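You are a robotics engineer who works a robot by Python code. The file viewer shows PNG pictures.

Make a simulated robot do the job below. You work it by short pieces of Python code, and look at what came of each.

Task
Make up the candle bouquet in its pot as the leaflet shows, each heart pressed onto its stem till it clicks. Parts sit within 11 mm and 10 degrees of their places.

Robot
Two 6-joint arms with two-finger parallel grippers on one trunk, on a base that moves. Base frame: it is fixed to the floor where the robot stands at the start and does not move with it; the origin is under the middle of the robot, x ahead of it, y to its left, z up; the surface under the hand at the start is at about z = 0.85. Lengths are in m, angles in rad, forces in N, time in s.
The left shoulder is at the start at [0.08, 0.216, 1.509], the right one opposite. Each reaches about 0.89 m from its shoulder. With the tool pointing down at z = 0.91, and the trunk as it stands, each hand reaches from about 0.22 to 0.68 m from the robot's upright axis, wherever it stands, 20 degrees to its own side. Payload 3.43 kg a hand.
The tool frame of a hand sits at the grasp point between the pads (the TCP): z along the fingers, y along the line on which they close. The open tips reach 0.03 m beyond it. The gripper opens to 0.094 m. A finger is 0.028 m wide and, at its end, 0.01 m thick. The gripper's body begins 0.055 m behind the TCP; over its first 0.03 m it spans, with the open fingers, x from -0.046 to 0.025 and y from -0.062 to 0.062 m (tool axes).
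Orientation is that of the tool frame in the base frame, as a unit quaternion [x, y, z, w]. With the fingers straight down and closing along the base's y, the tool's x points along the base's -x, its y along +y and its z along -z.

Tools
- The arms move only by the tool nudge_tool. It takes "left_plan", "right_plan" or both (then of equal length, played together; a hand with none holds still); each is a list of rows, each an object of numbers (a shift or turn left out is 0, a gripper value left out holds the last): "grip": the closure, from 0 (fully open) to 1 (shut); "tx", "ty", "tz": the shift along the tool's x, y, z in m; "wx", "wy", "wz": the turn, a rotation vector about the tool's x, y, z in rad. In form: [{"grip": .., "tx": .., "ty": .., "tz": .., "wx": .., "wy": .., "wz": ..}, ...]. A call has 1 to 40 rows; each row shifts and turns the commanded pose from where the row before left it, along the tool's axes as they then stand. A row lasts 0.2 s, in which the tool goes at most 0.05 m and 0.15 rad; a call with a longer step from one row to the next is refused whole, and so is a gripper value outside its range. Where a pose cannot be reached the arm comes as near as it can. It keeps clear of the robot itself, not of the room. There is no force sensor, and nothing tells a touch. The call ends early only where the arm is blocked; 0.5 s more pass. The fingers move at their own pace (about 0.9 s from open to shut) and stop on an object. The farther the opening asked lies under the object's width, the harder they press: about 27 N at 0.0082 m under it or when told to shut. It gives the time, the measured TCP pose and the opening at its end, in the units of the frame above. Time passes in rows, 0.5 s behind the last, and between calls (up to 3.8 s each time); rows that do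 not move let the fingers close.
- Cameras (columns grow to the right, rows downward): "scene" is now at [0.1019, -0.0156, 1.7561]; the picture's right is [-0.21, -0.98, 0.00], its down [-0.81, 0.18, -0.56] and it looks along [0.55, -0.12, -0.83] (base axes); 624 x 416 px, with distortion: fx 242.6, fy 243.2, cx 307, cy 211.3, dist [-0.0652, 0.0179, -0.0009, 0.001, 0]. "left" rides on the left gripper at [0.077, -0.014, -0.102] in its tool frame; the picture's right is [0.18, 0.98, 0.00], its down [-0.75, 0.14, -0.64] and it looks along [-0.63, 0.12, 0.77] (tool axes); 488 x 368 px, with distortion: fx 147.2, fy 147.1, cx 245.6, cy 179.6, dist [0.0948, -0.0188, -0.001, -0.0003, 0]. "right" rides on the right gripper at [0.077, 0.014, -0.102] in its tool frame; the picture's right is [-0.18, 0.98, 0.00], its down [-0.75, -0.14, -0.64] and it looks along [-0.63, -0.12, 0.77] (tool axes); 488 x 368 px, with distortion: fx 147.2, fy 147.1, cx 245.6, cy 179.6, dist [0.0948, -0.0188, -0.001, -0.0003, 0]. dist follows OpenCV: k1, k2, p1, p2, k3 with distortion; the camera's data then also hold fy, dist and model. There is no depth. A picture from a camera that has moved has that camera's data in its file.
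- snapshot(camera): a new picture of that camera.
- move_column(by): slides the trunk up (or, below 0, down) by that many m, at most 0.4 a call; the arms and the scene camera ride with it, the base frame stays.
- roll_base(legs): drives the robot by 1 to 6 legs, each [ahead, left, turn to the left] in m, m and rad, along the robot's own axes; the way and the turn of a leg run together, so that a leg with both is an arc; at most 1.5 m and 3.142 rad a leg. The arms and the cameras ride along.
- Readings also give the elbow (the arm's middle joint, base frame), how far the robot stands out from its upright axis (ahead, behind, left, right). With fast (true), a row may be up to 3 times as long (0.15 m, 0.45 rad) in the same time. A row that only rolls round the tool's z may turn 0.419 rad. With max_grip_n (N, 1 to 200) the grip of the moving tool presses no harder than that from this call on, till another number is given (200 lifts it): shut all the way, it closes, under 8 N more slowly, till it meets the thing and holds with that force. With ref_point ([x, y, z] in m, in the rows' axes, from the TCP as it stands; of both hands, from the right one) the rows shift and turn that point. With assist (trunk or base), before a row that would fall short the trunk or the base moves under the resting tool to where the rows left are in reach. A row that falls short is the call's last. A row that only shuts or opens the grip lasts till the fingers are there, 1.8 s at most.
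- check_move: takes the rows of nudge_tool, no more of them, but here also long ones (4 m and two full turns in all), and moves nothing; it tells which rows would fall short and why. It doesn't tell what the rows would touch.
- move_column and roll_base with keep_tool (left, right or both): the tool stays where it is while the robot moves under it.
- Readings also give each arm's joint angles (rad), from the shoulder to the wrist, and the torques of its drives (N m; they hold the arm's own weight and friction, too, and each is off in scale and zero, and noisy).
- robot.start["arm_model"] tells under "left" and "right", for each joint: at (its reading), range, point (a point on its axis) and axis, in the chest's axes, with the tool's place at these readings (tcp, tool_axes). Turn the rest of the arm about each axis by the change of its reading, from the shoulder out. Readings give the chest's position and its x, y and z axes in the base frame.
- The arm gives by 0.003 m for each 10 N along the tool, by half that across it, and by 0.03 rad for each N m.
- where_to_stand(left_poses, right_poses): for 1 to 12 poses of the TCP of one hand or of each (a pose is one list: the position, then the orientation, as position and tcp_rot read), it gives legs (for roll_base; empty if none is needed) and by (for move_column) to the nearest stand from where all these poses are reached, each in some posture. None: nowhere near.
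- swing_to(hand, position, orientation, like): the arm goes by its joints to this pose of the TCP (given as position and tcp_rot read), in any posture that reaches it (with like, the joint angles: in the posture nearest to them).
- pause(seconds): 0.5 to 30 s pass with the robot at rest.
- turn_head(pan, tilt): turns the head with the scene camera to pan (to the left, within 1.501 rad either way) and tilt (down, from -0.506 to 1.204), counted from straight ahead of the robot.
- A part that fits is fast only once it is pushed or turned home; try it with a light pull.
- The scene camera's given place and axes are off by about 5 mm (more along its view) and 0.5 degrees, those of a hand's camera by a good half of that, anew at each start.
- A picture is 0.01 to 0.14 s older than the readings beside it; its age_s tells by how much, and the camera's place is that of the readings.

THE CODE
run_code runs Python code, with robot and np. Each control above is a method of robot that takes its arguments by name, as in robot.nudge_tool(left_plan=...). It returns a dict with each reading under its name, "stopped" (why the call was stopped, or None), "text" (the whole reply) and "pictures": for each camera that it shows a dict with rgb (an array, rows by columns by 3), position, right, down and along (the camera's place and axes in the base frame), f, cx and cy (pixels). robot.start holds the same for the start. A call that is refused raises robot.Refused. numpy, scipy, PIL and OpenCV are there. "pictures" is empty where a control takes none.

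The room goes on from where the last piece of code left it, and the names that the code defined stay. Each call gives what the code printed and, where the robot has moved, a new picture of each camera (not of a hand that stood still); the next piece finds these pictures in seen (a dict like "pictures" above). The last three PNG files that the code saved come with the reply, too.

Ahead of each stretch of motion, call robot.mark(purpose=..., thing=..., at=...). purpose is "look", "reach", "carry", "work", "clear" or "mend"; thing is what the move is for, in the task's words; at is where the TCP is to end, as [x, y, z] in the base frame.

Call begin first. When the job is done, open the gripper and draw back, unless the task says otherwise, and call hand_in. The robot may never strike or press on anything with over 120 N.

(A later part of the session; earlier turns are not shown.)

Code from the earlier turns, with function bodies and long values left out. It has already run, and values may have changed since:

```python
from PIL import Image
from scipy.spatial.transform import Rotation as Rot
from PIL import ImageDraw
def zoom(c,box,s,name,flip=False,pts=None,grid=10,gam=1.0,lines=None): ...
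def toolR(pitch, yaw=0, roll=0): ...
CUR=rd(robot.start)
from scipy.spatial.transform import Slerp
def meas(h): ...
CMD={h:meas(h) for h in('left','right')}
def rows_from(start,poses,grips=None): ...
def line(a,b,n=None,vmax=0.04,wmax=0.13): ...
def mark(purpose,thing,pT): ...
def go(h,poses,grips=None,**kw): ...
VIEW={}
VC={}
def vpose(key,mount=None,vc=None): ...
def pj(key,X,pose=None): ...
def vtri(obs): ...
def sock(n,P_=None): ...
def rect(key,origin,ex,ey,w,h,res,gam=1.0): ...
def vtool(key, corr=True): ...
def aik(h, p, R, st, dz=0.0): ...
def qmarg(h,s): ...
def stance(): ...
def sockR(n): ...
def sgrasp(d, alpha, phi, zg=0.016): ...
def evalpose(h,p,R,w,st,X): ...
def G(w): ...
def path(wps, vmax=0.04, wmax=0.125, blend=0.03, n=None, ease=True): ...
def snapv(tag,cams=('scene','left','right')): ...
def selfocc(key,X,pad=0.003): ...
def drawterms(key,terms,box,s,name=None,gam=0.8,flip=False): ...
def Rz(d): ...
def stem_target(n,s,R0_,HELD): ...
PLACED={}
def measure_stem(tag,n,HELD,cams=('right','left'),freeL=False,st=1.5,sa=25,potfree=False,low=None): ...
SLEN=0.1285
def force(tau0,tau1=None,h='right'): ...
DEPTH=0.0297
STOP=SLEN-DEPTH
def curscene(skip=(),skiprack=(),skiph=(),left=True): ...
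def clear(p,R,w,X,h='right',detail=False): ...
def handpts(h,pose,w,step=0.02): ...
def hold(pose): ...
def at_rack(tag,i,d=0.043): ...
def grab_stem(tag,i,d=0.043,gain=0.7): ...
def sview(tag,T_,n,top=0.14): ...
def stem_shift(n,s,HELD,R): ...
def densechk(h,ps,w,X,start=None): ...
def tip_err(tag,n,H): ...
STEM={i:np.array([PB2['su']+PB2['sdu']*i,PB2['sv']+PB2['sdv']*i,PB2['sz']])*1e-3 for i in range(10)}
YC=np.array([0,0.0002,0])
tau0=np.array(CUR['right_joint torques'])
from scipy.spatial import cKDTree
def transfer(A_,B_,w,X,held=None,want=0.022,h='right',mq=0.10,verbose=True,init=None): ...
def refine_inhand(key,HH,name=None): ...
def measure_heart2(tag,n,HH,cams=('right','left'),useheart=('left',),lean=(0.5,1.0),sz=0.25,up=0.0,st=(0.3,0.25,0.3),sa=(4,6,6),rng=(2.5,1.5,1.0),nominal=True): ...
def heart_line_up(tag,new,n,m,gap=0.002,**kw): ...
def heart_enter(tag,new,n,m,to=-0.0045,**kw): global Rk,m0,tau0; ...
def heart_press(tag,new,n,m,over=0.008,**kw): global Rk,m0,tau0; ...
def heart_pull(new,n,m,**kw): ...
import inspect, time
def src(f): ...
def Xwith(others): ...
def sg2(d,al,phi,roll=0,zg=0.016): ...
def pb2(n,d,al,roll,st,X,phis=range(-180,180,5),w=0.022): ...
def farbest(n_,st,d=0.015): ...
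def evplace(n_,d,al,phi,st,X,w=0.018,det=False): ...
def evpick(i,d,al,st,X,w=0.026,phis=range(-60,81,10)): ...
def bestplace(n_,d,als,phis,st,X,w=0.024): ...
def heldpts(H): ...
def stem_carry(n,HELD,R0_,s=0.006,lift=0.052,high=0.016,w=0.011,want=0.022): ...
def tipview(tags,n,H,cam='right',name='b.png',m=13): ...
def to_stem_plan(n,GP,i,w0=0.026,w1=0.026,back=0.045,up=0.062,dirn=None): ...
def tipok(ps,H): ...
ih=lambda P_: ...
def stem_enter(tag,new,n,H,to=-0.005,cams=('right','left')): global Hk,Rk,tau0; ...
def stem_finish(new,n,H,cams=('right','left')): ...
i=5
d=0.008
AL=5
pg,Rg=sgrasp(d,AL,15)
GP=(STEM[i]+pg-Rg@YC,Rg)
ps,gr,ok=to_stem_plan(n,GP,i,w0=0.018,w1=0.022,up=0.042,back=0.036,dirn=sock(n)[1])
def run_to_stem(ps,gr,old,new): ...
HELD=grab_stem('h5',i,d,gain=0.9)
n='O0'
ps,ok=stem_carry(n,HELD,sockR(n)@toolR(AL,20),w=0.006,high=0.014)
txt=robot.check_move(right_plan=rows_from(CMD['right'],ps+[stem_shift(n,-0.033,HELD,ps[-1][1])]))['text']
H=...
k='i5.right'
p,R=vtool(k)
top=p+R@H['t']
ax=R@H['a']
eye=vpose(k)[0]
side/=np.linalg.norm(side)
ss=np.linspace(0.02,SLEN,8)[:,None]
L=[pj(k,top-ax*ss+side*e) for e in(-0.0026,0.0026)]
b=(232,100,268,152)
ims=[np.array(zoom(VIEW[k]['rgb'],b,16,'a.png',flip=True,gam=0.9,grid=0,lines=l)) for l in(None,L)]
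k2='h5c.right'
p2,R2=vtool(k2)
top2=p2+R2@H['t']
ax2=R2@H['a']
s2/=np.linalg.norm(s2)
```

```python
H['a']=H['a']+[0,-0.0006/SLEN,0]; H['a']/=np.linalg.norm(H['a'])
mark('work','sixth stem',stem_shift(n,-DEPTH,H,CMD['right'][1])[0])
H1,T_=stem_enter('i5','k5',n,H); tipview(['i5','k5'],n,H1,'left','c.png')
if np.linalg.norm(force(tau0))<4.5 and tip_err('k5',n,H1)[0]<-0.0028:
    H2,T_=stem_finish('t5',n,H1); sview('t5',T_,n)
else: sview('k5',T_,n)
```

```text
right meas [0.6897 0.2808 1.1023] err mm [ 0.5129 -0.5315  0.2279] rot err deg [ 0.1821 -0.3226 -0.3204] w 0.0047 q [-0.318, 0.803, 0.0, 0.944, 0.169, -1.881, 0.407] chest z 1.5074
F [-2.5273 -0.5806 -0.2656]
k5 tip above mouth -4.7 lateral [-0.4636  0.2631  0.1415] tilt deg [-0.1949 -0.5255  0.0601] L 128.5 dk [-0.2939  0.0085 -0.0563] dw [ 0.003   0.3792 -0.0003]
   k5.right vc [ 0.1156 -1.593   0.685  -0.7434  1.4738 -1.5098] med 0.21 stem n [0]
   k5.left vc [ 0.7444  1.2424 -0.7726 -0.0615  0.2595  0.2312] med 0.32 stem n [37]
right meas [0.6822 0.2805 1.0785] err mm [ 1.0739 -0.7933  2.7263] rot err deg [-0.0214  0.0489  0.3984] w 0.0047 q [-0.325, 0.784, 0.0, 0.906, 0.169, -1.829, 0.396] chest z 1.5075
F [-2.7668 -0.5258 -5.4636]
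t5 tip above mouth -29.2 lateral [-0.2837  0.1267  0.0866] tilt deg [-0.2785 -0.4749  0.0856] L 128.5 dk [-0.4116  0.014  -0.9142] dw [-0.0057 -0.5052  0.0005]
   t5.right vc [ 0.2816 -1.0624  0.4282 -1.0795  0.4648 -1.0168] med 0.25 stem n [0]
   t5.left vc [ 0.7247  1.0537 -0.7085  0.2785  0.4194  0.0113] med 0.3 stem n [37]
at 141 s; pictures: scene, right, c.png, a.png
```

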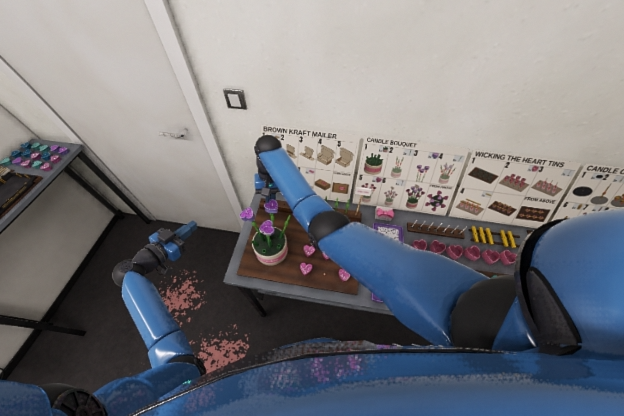

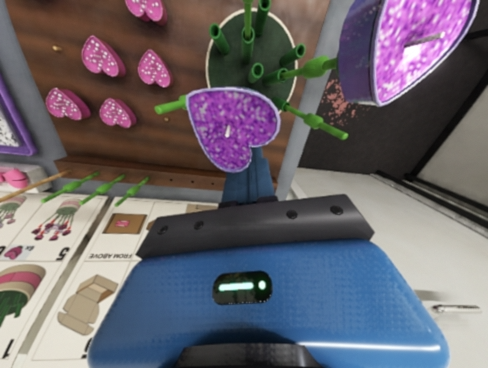

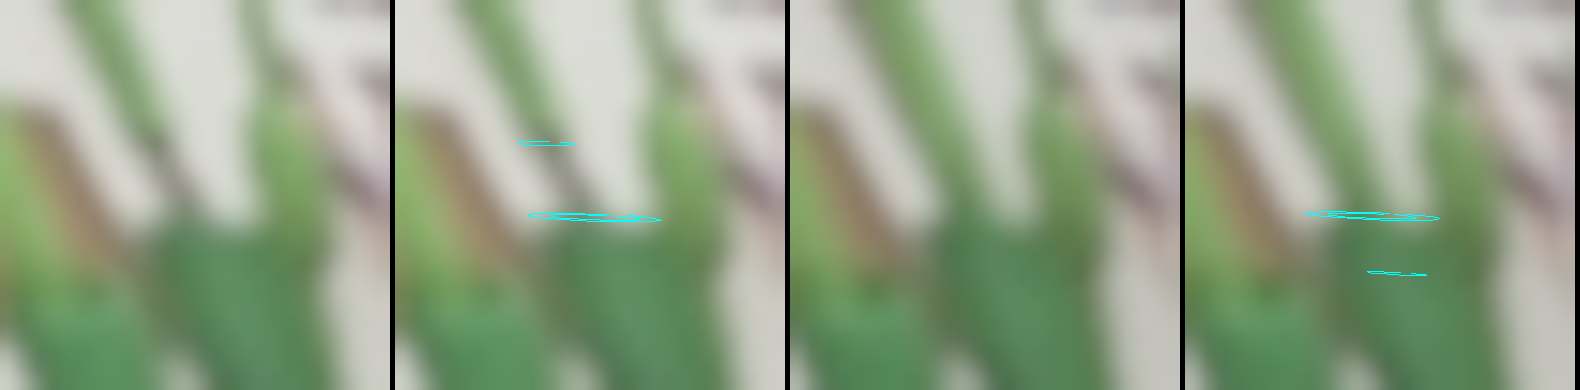

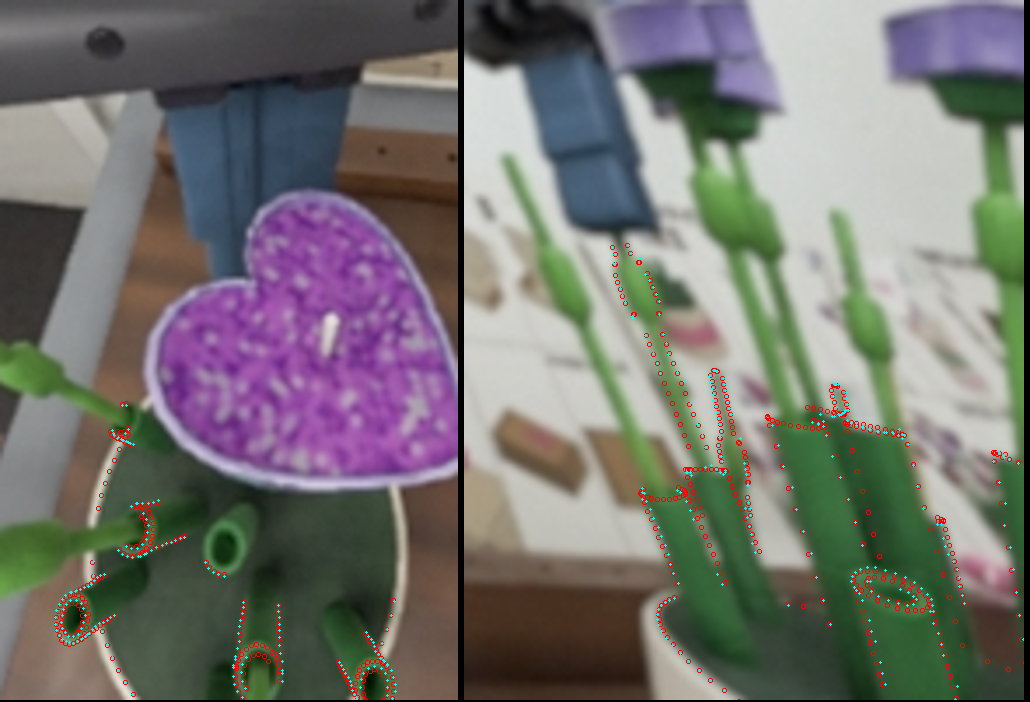

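```python
i=6; d=0.043; AL=35
pg,Rg=sgrasp(d,AL,-5); GP=(STEM[i]+pg-Rg@YC,Rg)
ps,gr,ok=to_stem_plan(n,GP,i,w0=0.018,w1=0.026,up=0.066,back=0.036,dirn=sock(n)[1]); print(ok)
if ok:
    run_to_stem(ps,gr,'sixth stem','seventh stem'); snapv('h6'); T_=at_rack('h6',i,d)
    drawterms('h6.right',T_,(60,50,310,260),5,'a.png',flip=True)
```

```text
transfer cost 0.18 worst 0.00 ends [0.109 0.018] [0.767 0.011]
right 18 rows; clr [ 9  9  9  9 19 34 55 56 46 44 38 11  9 10  7  7  7  7] 
  marg [0.19 0.17 0.14 0.11 0.11 0.12 0.17 0.23 0.32 0.42 0.54 0.67 0.77 0.82 0.87 0.85 0.81 0.79]
  tcp [[0.687, 0.281, 1.096], [0.738, 0.237, 1.121], [0.775, 0.178, 1.096], [0.793, 0.101, 1.032], [0.793, 0.097, 0.979], [0.793, 0.097, 0.96]]
True
right meas [0.6865 0.28   1.0962] err mm [-0.7405 -1.334   0.3439] rot err deg [ 0.1272 -0.0135  0.3813] w 0.0185 q [-0.319, 0.796, 0.0, 0.939, 0.171, -1.874, 0.398] chest z 1.5074
right meas [0.7956 0.0947 0.9609] err mm [ 2.3366 -2.3165  0.6087] rot err deg [0.1947 0.1126 0.4121] w 0.0264 q [-0.113, 0.321, 0.0, 1.218, -0.37, -1.044, 0.688] chest z 1.5074
h6.right vc [-0.4504 -0.7294  0.2828  0.5974 -1.6274 -0.1505] n 141 med 0.20
tool [0.7954 0.0961 0.9604] grip point in tool [ 1.7921  0.7256 14.861 ] axis [-0.5703 -0.0011 -0.8214]
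at 145 s; pictures: scene, right, a.png
```

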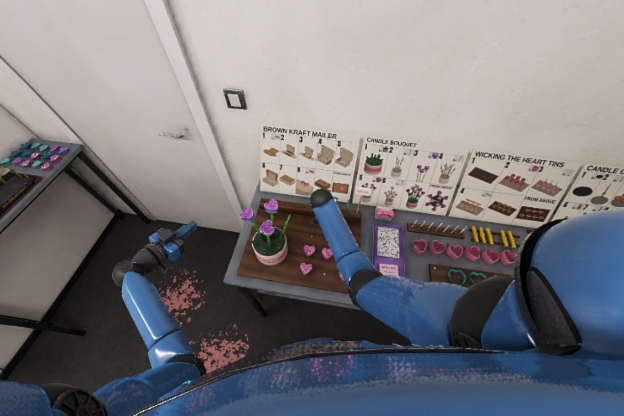

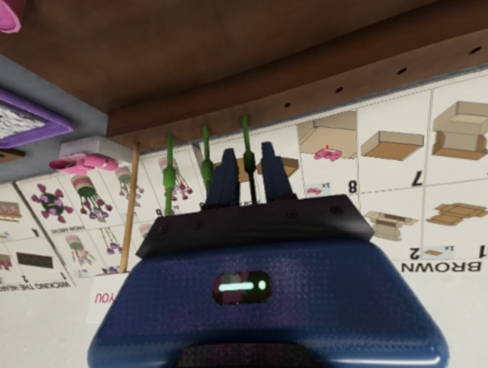

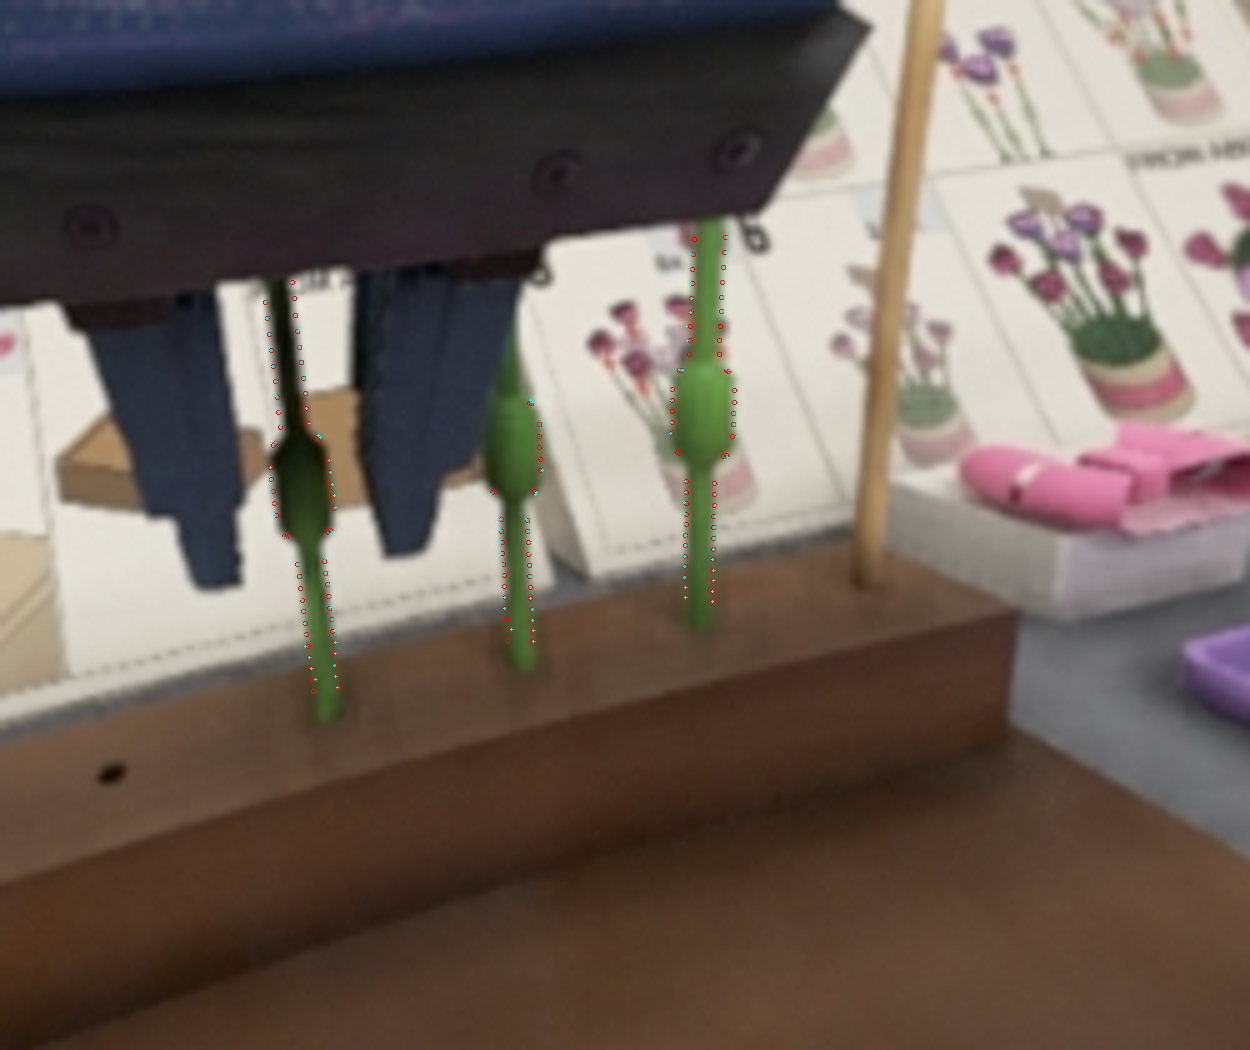

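```python
HELD=grab_stem('h6',i,d,gain=0.9); n='O120'; X=curscene(); st=stance()
for phi in range(-35,20,5):
    R0_=sockR(n)@toolR(AL,phi); P2=[stem_target(n,s,R0_,HELD) for s in(-0.033,-0.01,0.006,0.022)]
    print(phi,[float(round(qmarg('right',aik('right',*p,st)),2)) for p in P2],[round(evalpose('right',*p,0.026,st,X)[1]*1e3) for p in P2])
ps,ok=stem_carry(n,HELD,sockR(n)@toolR(AL,-10)); print(ok,tipok(ps,HELD))
```

```text
right meas [0.795  0.0963 0.9606] err mm [-0.45   -0.446   0.1854] rot err deg [ 0.237  -0.1196  0.0856] w 0.0108 q [-0.115, 0.323, 0.0, 1.215, -0.37, -1.042, 0.689] chest z 1.5074
h6c.right vc [ 0.0451 -0.5128  0.5119  0.8943 -0.7472 -0.1027] n 95 med 0.21
held [ 1.9097  1.1284 14.0472] [-0.5692  0.0008 -0.8222]
-35 [-1.0, -0.01, 0.03, 0.07] [-1000, -6, -1, -1]
-30 [0.02, 0.09, 0.13, 0.17] [-5, -1, 1, 5]
-25 [0.12, 0.19, 0.23, 0.19] [4, 7, 6, 1]
-20 [0.22, 0.28, 0.24, 0.21] [17, 15, 3, 2]
-15 [0.32, 0.3, 0.26, 0.23] [18, 16, 10, 10]
-10 [0.37, 0.32, 0.29, 0.26] [16, 17, 18, 18]
-5 [0.39, 0.34, 0.31, 0.28] [14, 16, 19, 16]
0 [0.42, 0.37, 0.34, 0.31] [13, 14, 18, 15]
5 [0.45, 0.4, 0.36, 0.33] [12, 14, 17, 13]
10 [0.48, 0.43, 0.39, 0.36] [12, 14, 17, 12]
15 [0.5, 0.45, 0.42, 0.38] [13, 15, 18, 11]
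transfer cost 9.41 worst 4.02 ends [0.811 0.024] [0.256 0.018]
right 25 rows; clr [20 20 20 24 31 34 36 29 34 41 46 55 53 48 51 50 30 22 18  9 14 18 18 18 18] 
  marg [0.79 0.84 0.87 0.82 0.74 0.68 0.62 0.57 0.52 0.49 0.46 0.44 0.44 0.43 0.43 0.43 0.42 0.4  0.36 0.29 0.27 0.27 0.28 0.28 0.29]
  stem [ 35  35  35  35  42  64  88 114 141 120 100  84  73  68  61  38  22  20  26  25  14  10   7   6   5]
  tip [[0.802, 0.096, 0.895], [0.814, 0.139, 0.963], [0.809, 0.215, 1.029], [0.77, 0.295, 1.064], [0.706, 0.357, 1.061], [0.627, 0.378, 1.029], [0.566, 0.336, 0.991], [0.567, 0.333, 0.982]]
True True
at 146 s; pictures: scene, right
```

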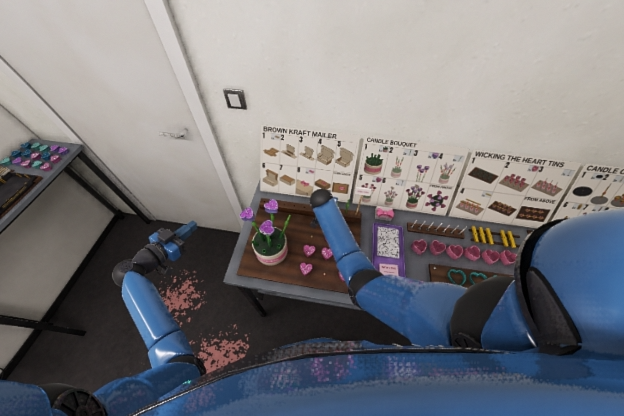

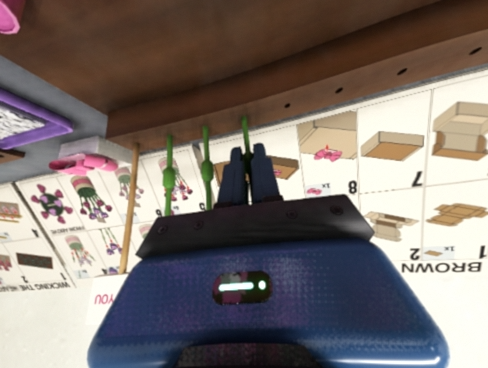

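```python
s_=inspect.getsource(transfer).replace("init=None):","init=None,via=None):").replace("    best=None\n    for x0 in [np.zeros(12),np.tile([0,0.1,0.25,0,-0.2,0],2)]+([init] if init is not None else []):",
"""    best=None; inits=[np.zeros(12),np.tile([0,0.1,0.25,0,-0.2,0],2)]
    if via is not None:
        q1,q2=[aik(h,*v,st)[0] for v in via]; d1=(q1-(qa+(qb-qa)/3))[IDX]; d2=(q2-(qa+(qb-qa)*2/3))[IDX]
        inits=[np.r_[3*d1-1.5*d2,3*d2-1.5*d1]]
    for x0 in inits:""")
exec(s_)
def stem_carry(n,HELD,R0_,s=0.006,lift=0.052,high=0.016,w=0.011,want=0.022,via=None):
    tgt=stem_target(n,s,R0_,HELD); p0,R0c=CMD['right']; c,a=sock(n); X=curscene(); hp=heldpts(HELD)
    ps=[(p0+[0,0,z],R0c) for z in(0.006,0.018,0.033)]
    A_=(p0+[0,0,lift],R0c); B_=(tgt[0]+a*high,tgt[1])
    if via is not None:
        sl=Slerp([0,1],Rot.from_matrix([A_[1],B_[1]])); via=[(np.array(v),sl(x).as_matrix()) for v,x in zip(via,(1/3,2/3))]
    ps+=path([ps[-1]]+transfer(A_,B_,w,X,held=hp,want=want,via=via)+[(tgt[0]+a*0.010,tgt[1])],blend=0.010,vmax=0.035,wmax=0.14)+[(tgt[0]+a*x,tgt[1]) for x in(0.005,0.002,0.0005,0.0)]
    e=densechk('right',ps,w,X,CMD['right']); pp=[CMD['right']]+ps
    dense=[q for a_,b_ in zip(pp[:-1],pp[1:]) for q in line(a_,b_,n=3)]; kd=cKDTree(X)
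    sc=np.array([kd.query(p+hp@R.T)[0].min()-0.003 for p,R in dense]).reshape(-1,3).min(1); print('  stem',np.round(sc*1e3).astype(int))
    print('  tip',np.array([p+R@hp[-1] for p,R in ps[2::3]]).round(3).tolist())
    return ps,(e[:,1].min()>0.007 and e[:,0].min()>0.03 and sc[:-5].min()>0.007)
ps,ok=stem_carry(n,HELD,sockR(n)@toolR(AL,-10),via=[(0.60,0.12,1.05),(0.46,0.26,1.07)],want=0.025); print(ok,tipok(ps,HELD))
print(np.array([p for p,R in ps]).round(3))
XL=handpts('left',meas('left'),0.0,0.015); print('to left hand',[round(clear(*p,0.011,XL)*1e3) for p in ps[-10:]])
print(robot.check_move(right_plan=rows_from(CMD['right'],ps+[stem_shift(n,-0.033,HELD,ps[-1][1])]))['text'][:400])
```

```text
transfer cost 0.96 worst 0.01 ends [0.811 0.024] [0.256 0.018]
right 26 rows; clr [20 20 20 24 20 29 45 46 47 48 38 27 23 29 50 69 71 74 62 38 23 18 18 18 18 18] 
  marg [0.79 0.84 0.87 0.82 0.77 0.74 0.69 0.63 0.57 0.49 0.41 0.33 0.26 0.2  0.15 0.12 0.1  0.11 0.12 0.16 0.2  0.25 0.27 0.28 0.28 0.29]
  stem [35 35 35 35 35 38 21 22 31 36 45 53 49 54 71 68 64 52 43 40 20 14 10  7  6  5]
  tip [[0.802, 0.096, 0.895], [0.738, 0.084, 0.913], [0.641, 0.084, 0.929], [0.556, 0.119, 0.95], [0.497, 0.191, 0.963], [0.48, 0.283, 0.98], [0.553, 0.334, 0.995], [0.567, 0.334, 0.983]]
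True True
[[0.796 0.096 0.966]
 [0.796 0.096 0.978]
 [0.796 0.096 0.993]
 [0.795 0.096 1.01 ]
 [0.762 0.091 1.01 ]
 [0.728 0.088 1.011]
 [0.695 0.088 1.014]
 [0.662 0.09  1.019]
 [0.629 0.094 1.026]
 [0.597 0.103 1.033]
 [0.567 0.116 1.04 ]
 [0.539 0.133 1.045]
 [0.513 0.156 1.05 ]
 [0.491 0.181 1.053]
 [0.472 0.208 1.057]
 [0.457 0.238 1.061]
 [0.449 0.271 1.066]
 [0.453 0.303 1.072]
 [0.472 0.331 1.078]
 [0.499 0.349 1.084]
 [0.531 0.359 1.088]
 [0.545 0.361 1.083]
 [0.546 0.36  1.079]
 [0.546 0.359 1.076]
 [0.547 0.359 1.074]
 [0.547 0.359 1.074]]
to left hand [125, 92, 62, 38, 23, 18, 18, 18, 18, 18]
right hand would fall short: row 15, 16, 17, 18 (row 15: the arm would meet the robot's body; short by 0.019 m and 0.017 rad; another posture of the arm reaches the last pose; with assist the robot looks for a place from which the rows are in reach)
at 146 s; pictures: scene
```

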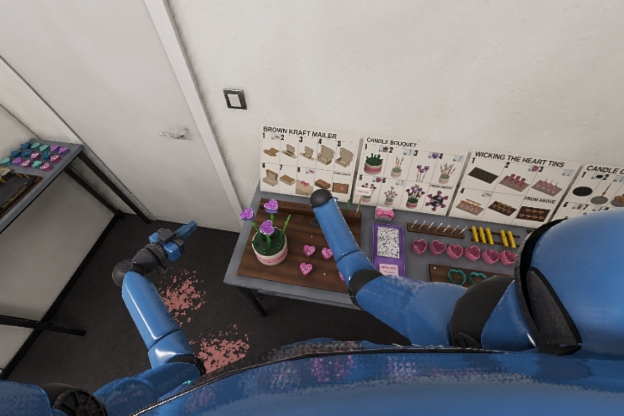

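```python
st=stance()
for j in range(10,22):
    s=aik('right',*ps[j],st); print(j+1,s[0].round(2),(Rz(-st[2])@(s[1]-[st[0],st[1],0])).round(3))
for via in([(0.66,0.14,1.12),(0.50,0.25,1.13)],[(0.70,0.20,1.22),(0.59,0.33,1.22)],[(0.77,0.27,1.14),(0.65,0.41,1.17)]):
    ps,ok=stem_carry(n,HELD,sockR(n)@toolR(AL,-10),via=via,want=0.022); print(ok,tipok(ps,HELD))
    print(robot.check_move(right_plan=rows_from(CMD['right'],ps+[stem_shift(n,-0.033,HELD,ps[-1][1])]))['text'][:150])
```

```text
11 [-0.63 -0.1   0.    1.94 -0.69 -1.59  1.  ] [ 0.081 -0.215  1.144]
12 [-0.75 -0.09  0.    1.93 -0.74 -1.68  1.09] [ 0.084 -0.212  1.144]
13 [-0.86 -0.05  0.    1.9  -0.79 -1.75  1.17] [ 0.092 -0.202  1.145]
14 [-0.95  0.    0.    1.84 -0.83 -1.81  1.24] [ 0.101 -0.185  1.146]
15 [-1.03  0.07  0.    1.76 -0.86 -1.86  1.3 ] [ 0.111 -0.163  1.15 ]
16 [-1.08  0.15  0.    1.67 -0.88 -1.89  1.34] [ 0.122 -0.136  1.156]
17 [-1.11  0.24  0.    1.55 -0.89 -1.9   1.37] [ 0.134 -0.106  1.165]
18 [-1.11  0.34  0.    1.42 -0.89 -1.89  1.38] [ 0.149 -0.076  1.179]
19 [-1.07  0.44  0.    1.3  -0.88 -1.86  1.36] [ 0.169 -0.052  1.196]
20 [-1.02  0.52  0.    1.19 -0.86 -1.82  1.33] [ 0.19  -0.036  1.212]
21 [-0.96  0.58  0.    1.11 -0.84 -1.77  1.29] [ 0.211 -0.028  1.225]
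22 [-0.93  0.6   0.    1.06 -0.83 -1.74  1.29] [ 0.219 -0.027  1.23 ]
transfer cost 0.90 worst 0.00 ends [0.811 0.024] [0.256 0.018]
right 25 rows; clr [20 20 20 24 22 38 40 36 21 22 21 30 31 24 22 19 28 40 41 28 18 18 18 18 18] 
  marg [0.79 0.84 0.87 0.82 0.69 0.57 0.47 0.39 0.32 0.27 0.22 0.18 0.14 0.11 0.1  0.1  0.11 0.14 0.17 0.21 0.25 0.27 0.28 0.28 0.29]
  stem [35 35 35 35 29 32 47 72 96 68 48 44 48 42 39 39 41 26 23 18 14 10  7  6  5]
  tip [[0.802, 0.096, 0.895], [0.786, 0.094, 0.974], [0.704, 0.134, 1.015], [0.608, 0.173, 1.025], [0.517, 0.216, 1.012], [0.509, 0.291, 0.985], [0.566, 0.336, 0.991], [0.567, 0.333, 0.982]]
True True
every row is in reach
transfer cost 1.05 worst 0.03 ends [0.811 0.024] [0.256 0.018]
right 27 rows; clr [20 20 20 24 21 38 71 85 90 98 97 85 80 79 84 87 81 73 62 43 22 14 16 18 18 18 18] 
  marg [0.79 0.84 0.87 0.81 0.67 0.55 0.44 0.35 0.28 0.23 0.18 0.15 0.12 0.11 0.1  0.1  0.11 0.12 0.15 0.18 0.21 0.23 0.25 0.27 0.28 0.28 0.29]
  stem [ 35  35  35  35  29  31  42  66 100  91  69  52  25  16  19  20  17  21  32  44  44  31  14  10   7   6   5]
  tip [[0.802, 0.096, 0.895], [0.784, 0.09, 0.979], [0.736, 0.133, 1.063], [0.676, 0.201, 1.12], [0.608, 0.277, 1.147], [0.549, 0.351, 1.126], [0.548, 0.362, 1.036], [0.567, 0.334, 0.986], [0.567, 0.333, 0.981]]
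True True
every row is in reach
transfer cost 0.91 worst 0.06 ends [0.811 0.024] [0.256 0.018]
right 27 rows; clr [20 20 20 24 30 32 28 18 20 25 33 52 55 65 70 69 67 54 23 18 20 12 15 18 18 18 18] 
  marg [0.79 0.84 0.87 0.82 0.76 0.71 0.65 0.58 0.52 0.46 0.41 0.35 0.3  0.26 0.21 0.17 0.14 0.11 0.11 0.13 0.17 0.21 0.25 0.27 0.28 0.28 0.29]
  stem [ 35  35  35  35  42  63  88 114 128 104  80  60  49  48  52  32  22  18  16  25  33  31  14  10   7   6   5]
  tip [[0.802, 0.096, 0.895], [0.814, 0.138, 0.97], [0.795, 0.212, 1.037], [0.745, 0.278, 1.086], [0.676, 0.332, 1.122], [0.593, 0.368, 1.13], [0.562, 0.354, 1.04], [0.567, 0.334, 0.986], [0.567, 0.333, 0.981]]
True True
right hand would fall short: row 19 (row 19: the arm would meet the robot's body; short by 0.006 m and 0.017 rad; another posture of the arm reaches t
at 146 s; pictures: scene
```

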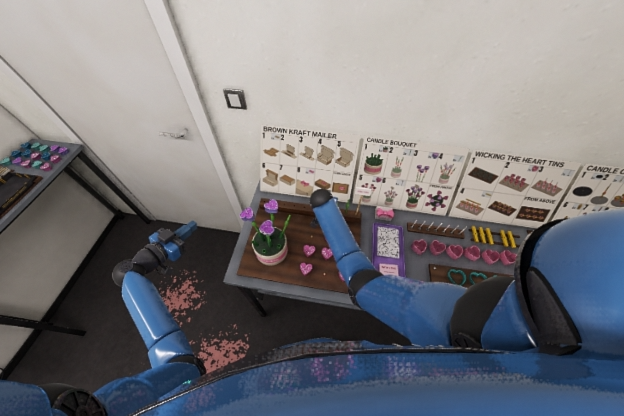

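```python
def reach_ok(ps):
    txt=robot.check_move(right_plan=rows_from(CMD['right'],ps))['text']; print(txt[:200]); return 'every row' in txt
ps,ok=stem_carry(n,HELD,sockR(n)@toolR(AL,-10),via=[(0.66,0.14,1.12),(0.50,0.25,1.13)],want=0.022)
if ok and tipok(ps,HELD) and reach_ok(ps):
    mark('carry','seventh stem',stem_target(n,-DEPTH,ps[-1][1],HELD)[0]); go('right',ps)
    snapv('i6',('right','left')); H,T_,_=measure_stem('i6',n,HELD,st=(1.5,0.5,1.5),sa=(8,20,8)); sview('i6',T_,n); tipview(['i6'],n,H); tipview(['i6'],n,H,'left','c.png')
```

```text
transfer cost 0.90 worst 0.00 ends [0.811 0.024] [0.256 0.018]
right 25 rows; clr [20 20 20 24 22 38 40 36 21 22 21 30 31 24 22 19 28 40 41 28 18 18 18 18 18] 
  marg [0.79 0.84 0.87 0.82 0.69 0.57 0.47 0.39 0.32 0.27 0.22 0.18 0.14 0.11 0.1  0.1  0.11 0.14 0.17 0.21 0.25 0.27 0.28 0.28 0.29]
  stem [35 35 35 35 29 32 47 72 96 68 48 44 48 42 39 39 41 26 23 18 14 10  7  6  5]
  tip [[0.802, 0.096, 0.895], [0.786, 0.094, 0.974], [0.704, 0.134, 1.015], [0.608, 0.173, 1.025], [0.517, 0.216, 1.012], [0.509, 0.291, 0.985], [0.566, 0.336, 0.991], [0.567, 0.333, 0.982]]
every row is in reach
right meas [0.5474 0.3599 1.0744] err mm [0.6736 1.2871 0.6101] rot err deg [ 0.0755 -0.0181 -0.2944] w 0.0108 q [-0.934, 0.602, 0.0, 1.028, -0.82, -1.719, 1.314] chest z 1.5074
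i6 tip above mouth 6.9 lateral [ 0.533   2.0868 -0.4696] tilt deg [-0.3065  0.2355 -0.1094] L 128.5 dk [-1.3552  0.3856 -0.3514] dw [ 0.1045 -0.3919 -0.0719]
   i6.right vc [-0.8935 -0.3537 -0.7896 -1.2054  0.4112 -0.1284] med 0.22 stem n [29]
   i6.left vc [ 0.6105  0.4487 -0.6873 -1.5     0.3077 -0.5808] med 0.39 stem n [20]
at 152 s; pictures: scene, right, a.png, b.png, c.png
```

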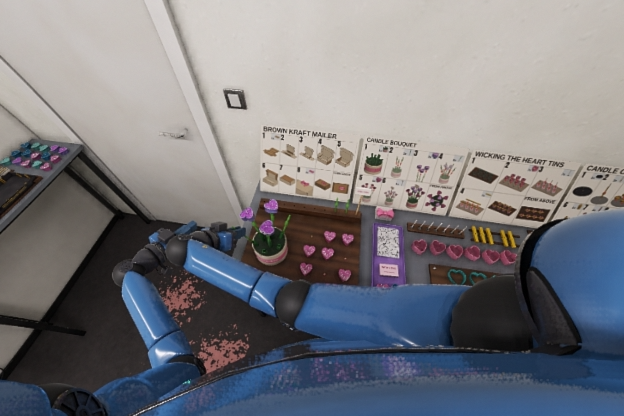

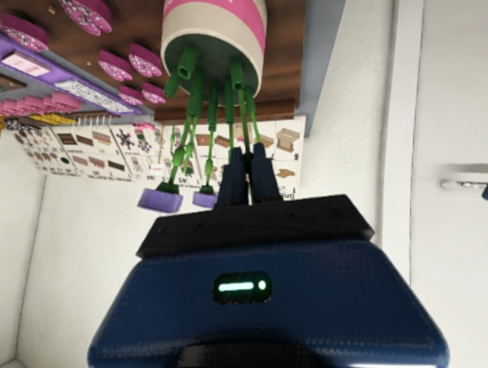

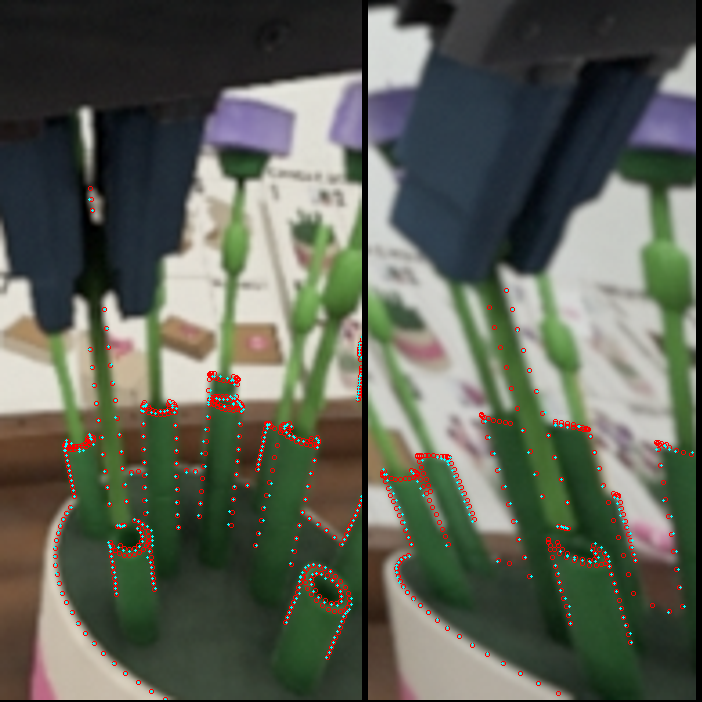

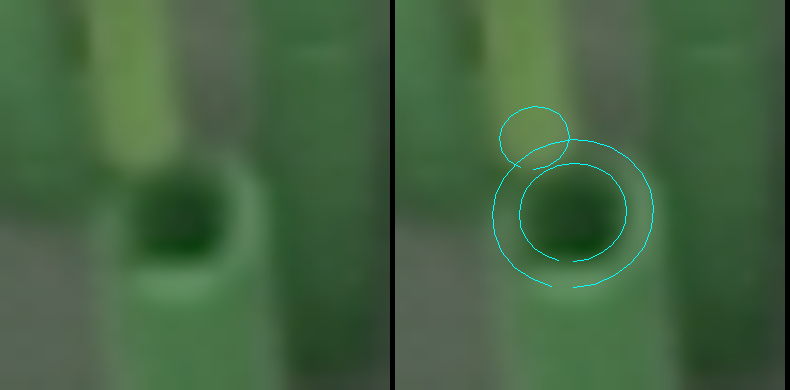

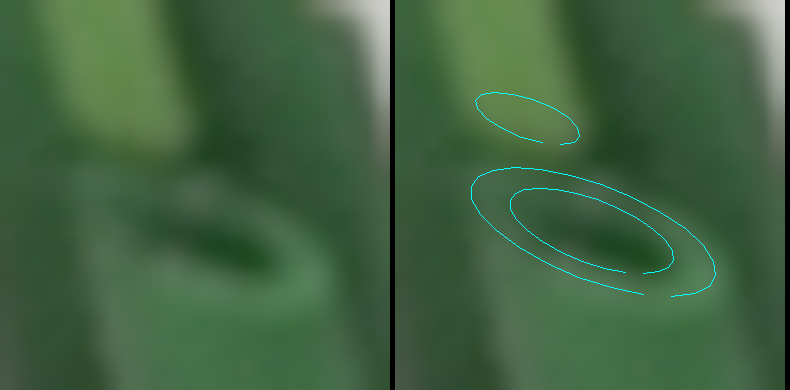

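```python
def insert_stem(k,n,H,thing):
    mark('work',thing,stem_shift(n,-DEPTH,H,CMD['right'][1])[0])
    H1,T_=stem_enter('i'+k,'k'+k,n,H); tipview(['k'+k],n,H1,'left','c.png')
    if np.linalg.norm(force(tau0))<4.5 and tip_err('k'+k,n,H1)[0]<-0.0028:
        H2,T_=stem_finish('t'+k,n,H1); sview('t'+k,T_,n); return H2
    print('NOT FREE'); sview('k'+k,T_,n); return H1
H2=insert_stem('6',n,H,'seventh stem')
```

```text
right meas [0.5477 0.356  1.0629] err mm [0.6881 0.2846 0.8951] rot err deg [ 0.0971 -0.0005 -0.0195] w 0.0108 q [-0.929, 0.586, 0.0, 1.025, -0.819, -1.703, 1.326] chest z 1.5074
F [ 1.4931 -0.804  -0.9136]
k6 tip above mouth -3.8 lateral [-0.0745 -0.1661  0.0325] tilt deg [-0.243   0.306  -0.1182] L 128.5 dk [-0.0179  0.0392  0.0157] dw [ 0.016   0.0728 -0.0109]
   k6.right vc [-0.59   -1.3165 -1.3513 -2.997  -0.8158 -1.4283] med 0.27 stem n [22]
   k6.left vc [ 0.5826  0.59   -0.7187 -1.3478  0.1679 -0.8335] med 0.4 stem n [17]
right meas [0.5509 0.3478 1.0381] err mm [-0.1792 -0.9945  2.3934] rot err deg [ 0.2126 -0.131   0.0167] w 0.0108 q [-0.92, 0.574, 0.0, 0.969, -0.817, -1.648, 1.372] chest z 1.5088
F [ 0.9903 -1.7696 -9.5724]
t6 tip above mouth -29.0 lateral [-0.1109 -0.4096  0.0912] tilt deg [-0.7744  0.1982 -0.1714] L 128.5 dk [ 0.0062  0.0312 -0.0011] dw [ 0.0005 -0.3187 -0.0004]
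   t6.right vc [ 0.1043 -0.4057 -0.7133  0.3715  0.3716 -0.6099] med 0.23 stem n [22]
   t6.left vc [ 1.0903  0.3996 -0.3621 -1.5351  1.2438 -0.1352] med 0.42 stem n [13]
at 154 s; pictures: scene, right, c.png, a.png
```

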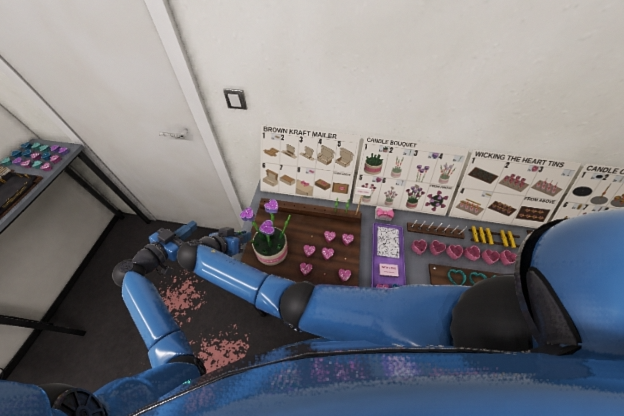

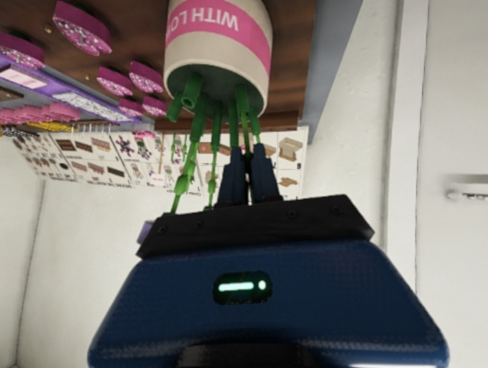

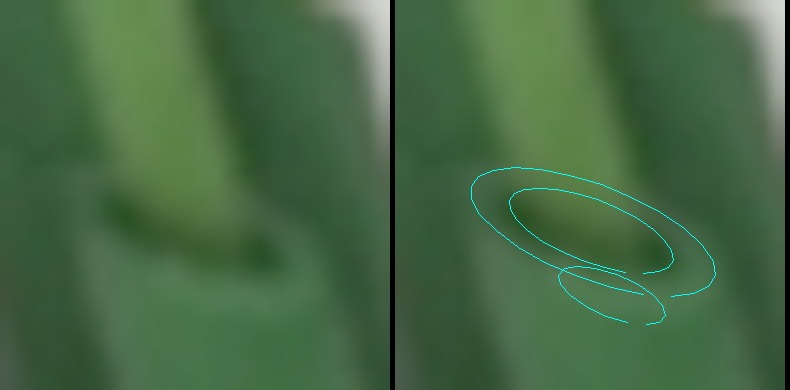

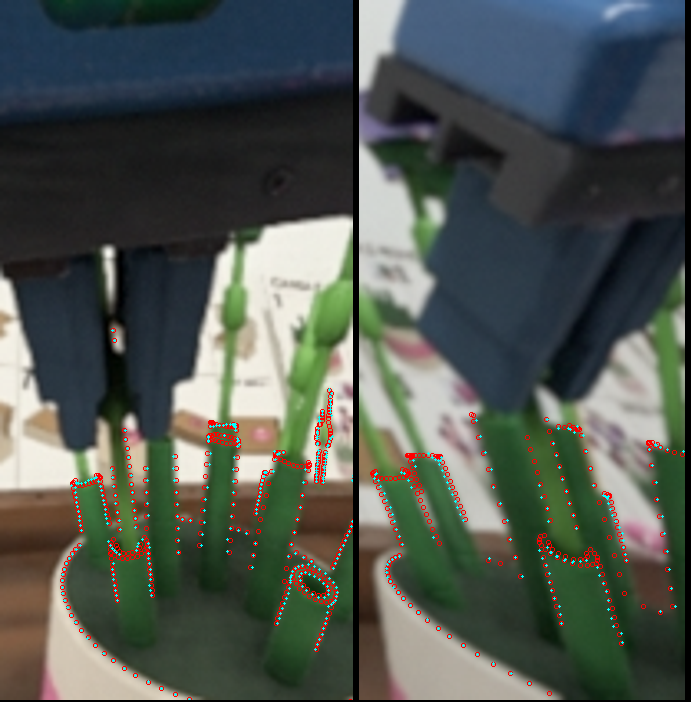

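```python
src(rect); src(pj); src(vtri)
Cc=STEM[9]+[0,0,0.06]
for k in VIEW:
    p,R=vpose(k); d_=(Cc-p); z=d_@R[:,2]
    if z>0.02:
        uv=pj(k,Cc[None])[0]; h_,w_=VIEW[k]['rgb'].shape[:2]
        if 5<uv[0]<w_-5 and 5<uv[1]<h_-5 and np.linalg.norm(d_)<0.42 and not selfocc(k,Cc[None])[0]: print(k,uv.round(0),'D %.2f'%np.linalg.norm(d_),p.round(2),k in VC)
```

```text
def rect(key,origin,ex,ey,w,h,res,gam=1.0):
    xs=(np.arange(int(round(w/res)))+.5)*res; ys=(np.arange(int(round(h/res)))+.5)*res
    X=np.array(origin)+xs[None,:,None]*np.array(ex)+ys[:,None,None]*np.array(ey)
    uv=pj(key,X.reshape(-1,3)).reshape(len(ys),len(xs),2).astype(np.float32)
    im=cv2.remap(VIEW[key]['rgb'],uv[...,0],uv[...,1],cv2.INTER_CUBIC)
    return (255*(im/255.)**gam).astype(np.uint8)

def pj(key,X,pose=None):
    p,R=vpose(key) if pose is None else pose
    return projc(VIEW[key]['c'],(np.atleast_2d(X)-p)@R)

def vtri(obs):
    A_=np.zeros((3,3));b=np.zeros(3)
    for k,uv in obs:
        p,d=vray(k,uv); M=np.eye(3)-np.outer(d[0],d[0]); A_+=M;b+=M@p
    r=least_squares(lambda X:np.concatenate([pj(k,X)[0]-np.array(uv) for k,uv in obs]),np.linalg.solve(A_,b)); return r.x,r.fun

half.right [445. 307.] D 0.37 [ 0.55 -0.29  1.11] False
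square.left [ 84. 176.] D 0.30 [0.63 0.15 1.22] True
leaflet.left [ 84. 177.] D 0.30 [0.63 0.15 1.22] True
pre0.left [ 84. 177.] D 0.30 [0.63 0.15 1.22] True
at 154 s; pictures: none, as the robot has not moved
```

```python
def cardrect(k,u=0.8029,res=0.0003,z1=1.10,hh=0.22):
    im=Image.fromarray(rect(k,[u,0.025,z1],[0,-1,0],[0,0,-1],0.125,hh,res,gam=1.6)); d_=ImageDraw.Draw(im)
    for z in np.arange(z1,z1-hh,-0.01):
        y=(z1-z)/res; d_.line([(0,y),(10,y)],fill=(255,0,0)); d_.text((12,y-5),'%.2f'%z,fill=(255,0,0))
    for v in np.arange(0.02,-0.10,-0.01):
        x=(0.025-v)/res; d_.line([(x,0),(x,10)],fill=(255,0,0)); d_.text((x-8,12),'%d'%round(v*1e3),fill=(255,0,0))
    d_.text((60,40),k,fill=(0,0,255)); return np.array(im)
Image.fromarray(np.hstack([cardrect(k) for k in['h6.right','i6.right','square.left','half.right']])).save('a.png')
print([k for k in VIEW if k.endswith('right')])
```

```text
['start.right', 'half.right', 'square.right', 'leaflet.right', 'pre0.right', 's1.right', 'g0.right', 'c0.right', 'h0.right', 'i0.right', 'j0.right', 'k0.right', 'l0.right', 'm0.right', 'g1.right', 'g1c.right', 'h1.right', 'i1.right', 'i1b.right', 'j1.right', 'k1.right', 'g2.right', 'g2c.right', 'h2.right', 'i2.right', 'k2.right', 't2.right', 's2.right', 'p0.right', 'p0c.right', 'q0.right', 'r0.right', 's0a.right', 's0b.right', 's0c.right', 's0d.right', 's0e.right', 'u0.right', 'p1.right', 'p1c.right', 'q1.right', 'r1.right', 's1a.right', 's1b.right', 'u1.right', 'p2.right', 'p2c.right', 'q2.right', 'r2.right', 'e2.right', 's2a.right', 's2b.right', 'u2.right', 'g3.right', 'h3.right', 'h3c.right', 'i3.right', 'k3.right', 't3.right', 'h4.right', 'h4c.right', 'i4.right', 'k4.right', 't4.right', 'h5.right', 'h5c.right', 'i5.right', 'k5.right', 't5.right', 'h6.right', 'h6c.right',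 'i6.right', 'k6.right', 't6.right']
at 154 s; pictures: a.png
```

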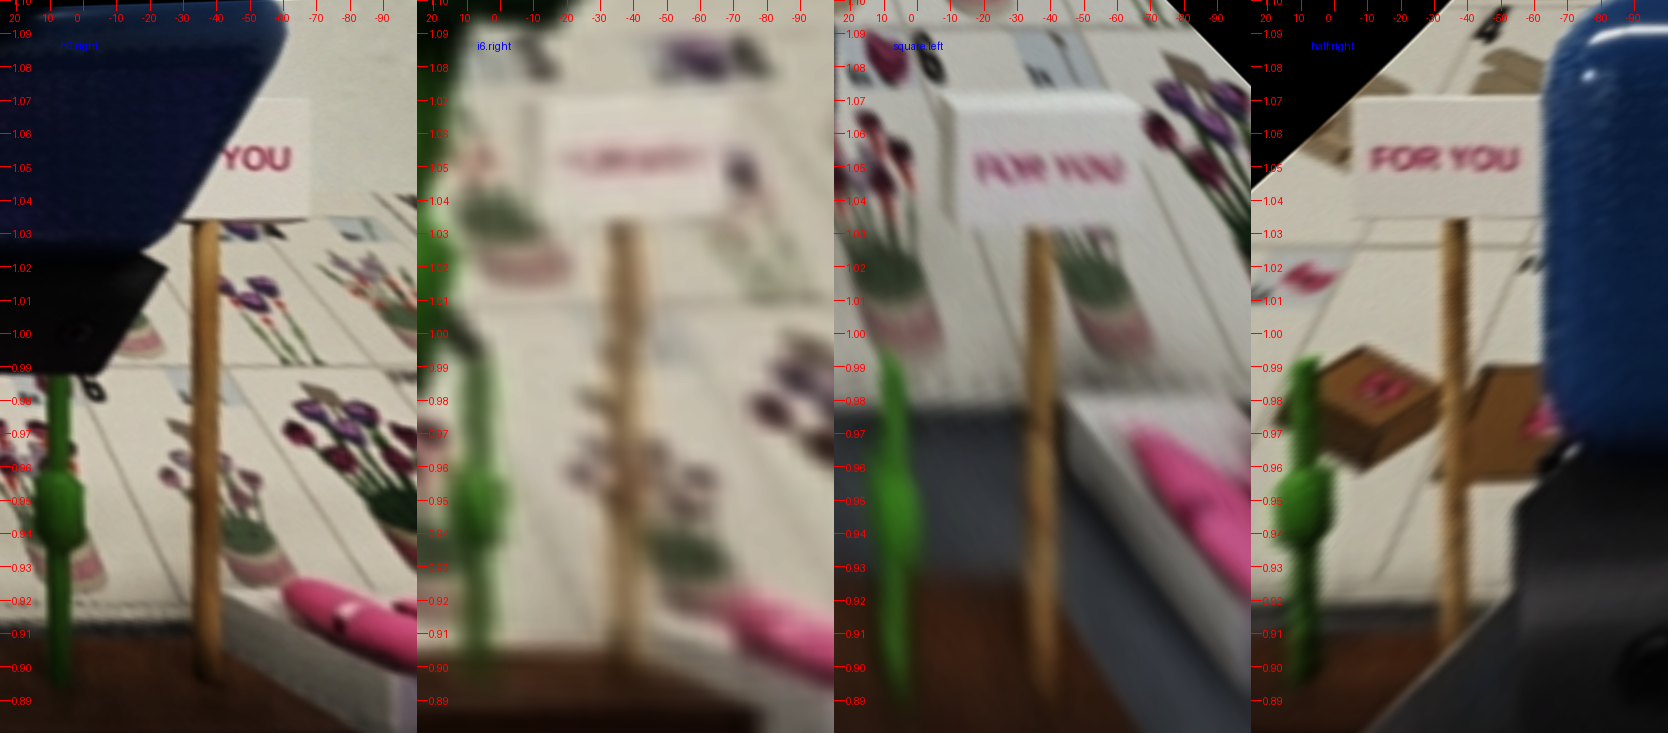

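```python
exec(inspect.getsource(curscene).replace("np.array([c+[0,y,z] for y in np.linspace(-.03,.03,7) for z in np.linspace(0.13,0.175,5)])","np.array([c+[x,y,z] for x in(-0.0035,0.0035) for y in np.linspace(-.03,.03,9) for z in np.linspace(0.136,0.174,6)])"))
def to_stem_plan(n,GP,i,w0=0.026,w1=0.026,back=0.045,up=0.062,dirn=None,via=None,off=np.zeros(3)):
    c,a=sock(n); PLACED[n]=(c+a*STOP,a); P0_=CMD['right']; X=curscene()
    dr=-P0_[1][:,2] if dirn is None else dirn
    ps=[hold(P0_)]; gr=[G(w0)]
    ps+=[(P0_[0]+a*0.003+dr*x,P0_[1]) for x in(0.006,0.018)]
    A_=(P0_[0]+a*0.003+dr*back,P0_[1]); zb=-GP[1][:,2]; B_=(GP[0]+zb*up,GP[1])
    if via is not None:
        sl=Slerp([0,1],Rot.from_matrix([A_[1],B_[1]])); via=[(np.array(v),sl(x).as_matrix()) for v,x in zip(via,(1/3,2/3))]
    ps+=path([ps[-1]]+transfer(A_,B_,w1,X,via=via)+[(GP[0]+zb*(up-0.012),GP[1])],blend=0.010,wmax=0.14)
    ps+=[(GP[0]+zb*z,GP[1]) for z in(0.036,0.019,0.009,0.003,0.0) if z<up-0.016]
    e=densechk('right',ps,w1,X,P0_); gr+=[None]*(len(ps)-1)
    if w1!=w0: gr[7]=G(w1)
    print('  tcp',np.array([p for p,R in ps[2::3]]).round(3).tolist())
    return ps,gr,(e[1:,1].min()>0.003 and e[6:-6,1].min()>0.010 and e[:,0].min()>0.03)
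i=7; d=0.043; AL=42; st=stance(); c,a=sock(n); PLACED[n]=(c+a*STOP,a)
for phi in(-20,-10,0,10): print(phi,evpick(7,d,AL,st,curscene(skiprack=[7]),phis=[phi]))
pg,Rg=sgrasp(d,AL,-8); GP=(STEM[i]+pg-Rg@YC,Rg)
ps,gr,ok=to_stem_plan(n,GP,i,up=0.05,back=0.04,via=[(0.50,0.25,1.13),(0.64,0.13,1.10)]); print(ok,reach_ok(ps))
```

```text
-20 (0.7, -20, 0.78, 13)
-10 (0.81, -10, 0.91, 15)
0 (0.58, 0, 0.99, 10)
10 (0.09, 10, 1.04, 2)
transfer cost 0.84 worst 0.01 ends [0.267 0.01 ] [0.915 0.016]
right 24 rows; clr [ 7  7  7  7  8 17 21 27 22 23 27 36 27 21 23 34 46 51 22 12  7  7  7  7] 
  marg [0.37 0.35 0.32 0.27 0.23 0.18 0.14 0.11 0.1  0.11 0.13 0.17 0.22 0.29 0.38 0.48 0.59 0.71 0.82 0.91 0.97 1.02 0.96 0.94]
  tcp [[0.539, 0.355, 1.051], [0.533, 0.361, 1.132], [0.557, 0.278, 1.185], [0.591, 0.177, 1.152], [0.641, 0.104, 1.085], [0.719, 0.069, 1.012], [0.779, 0.055, 0.973], [0.792, 0.053, 0.959]]
every row is in reach
True True
at 154 s; pictures: scene
```

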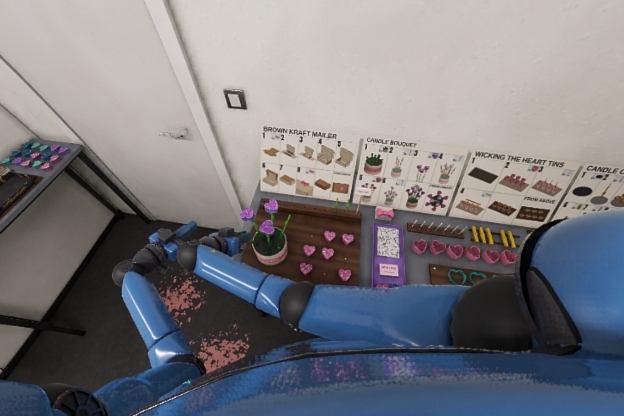

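```python
run_to_stem(ps,gr,'seventh stem','eighth stem'); snapv('h7'); T_=at_rack('h7',i,d)
drawterms('h7.right',T_,(60,50,310,260),4,'a.png',flip=True)
```

```text
right meas [0.5375 0.355  1.0488] err mm [-1.0065  0.3142 -2.0343] rot err deg [-0.292  -0.1915  0.0663] w 0.0257 q [-0.948, 0.581, 0.0, 0.988, -0.822, -1.691, 1.365] chest z 1.508
right meas [0.7919 0.0507 0.9611] err mm [-0.0948 -2.5536  2.0248] rot err deg [-0.212  -0.2292 -0.0901] w 0.0257 q [-0.07, 0.22, 0.0, 1.309, -0.489, -0.944, 0.764] chest z 1.508
h7.right vc [-0.7345 -0.2844 -0.5574  0.5047 -0.9343  0.2224] n 86 med 0.13
tool [0.7937 0.0521 0.9615] grip point in tool [ 3.1148  0.9951 16.5557] axis [-0.6729 -0.004  -0.7397]
at 160 s; pictures: scene, right, a.png
```

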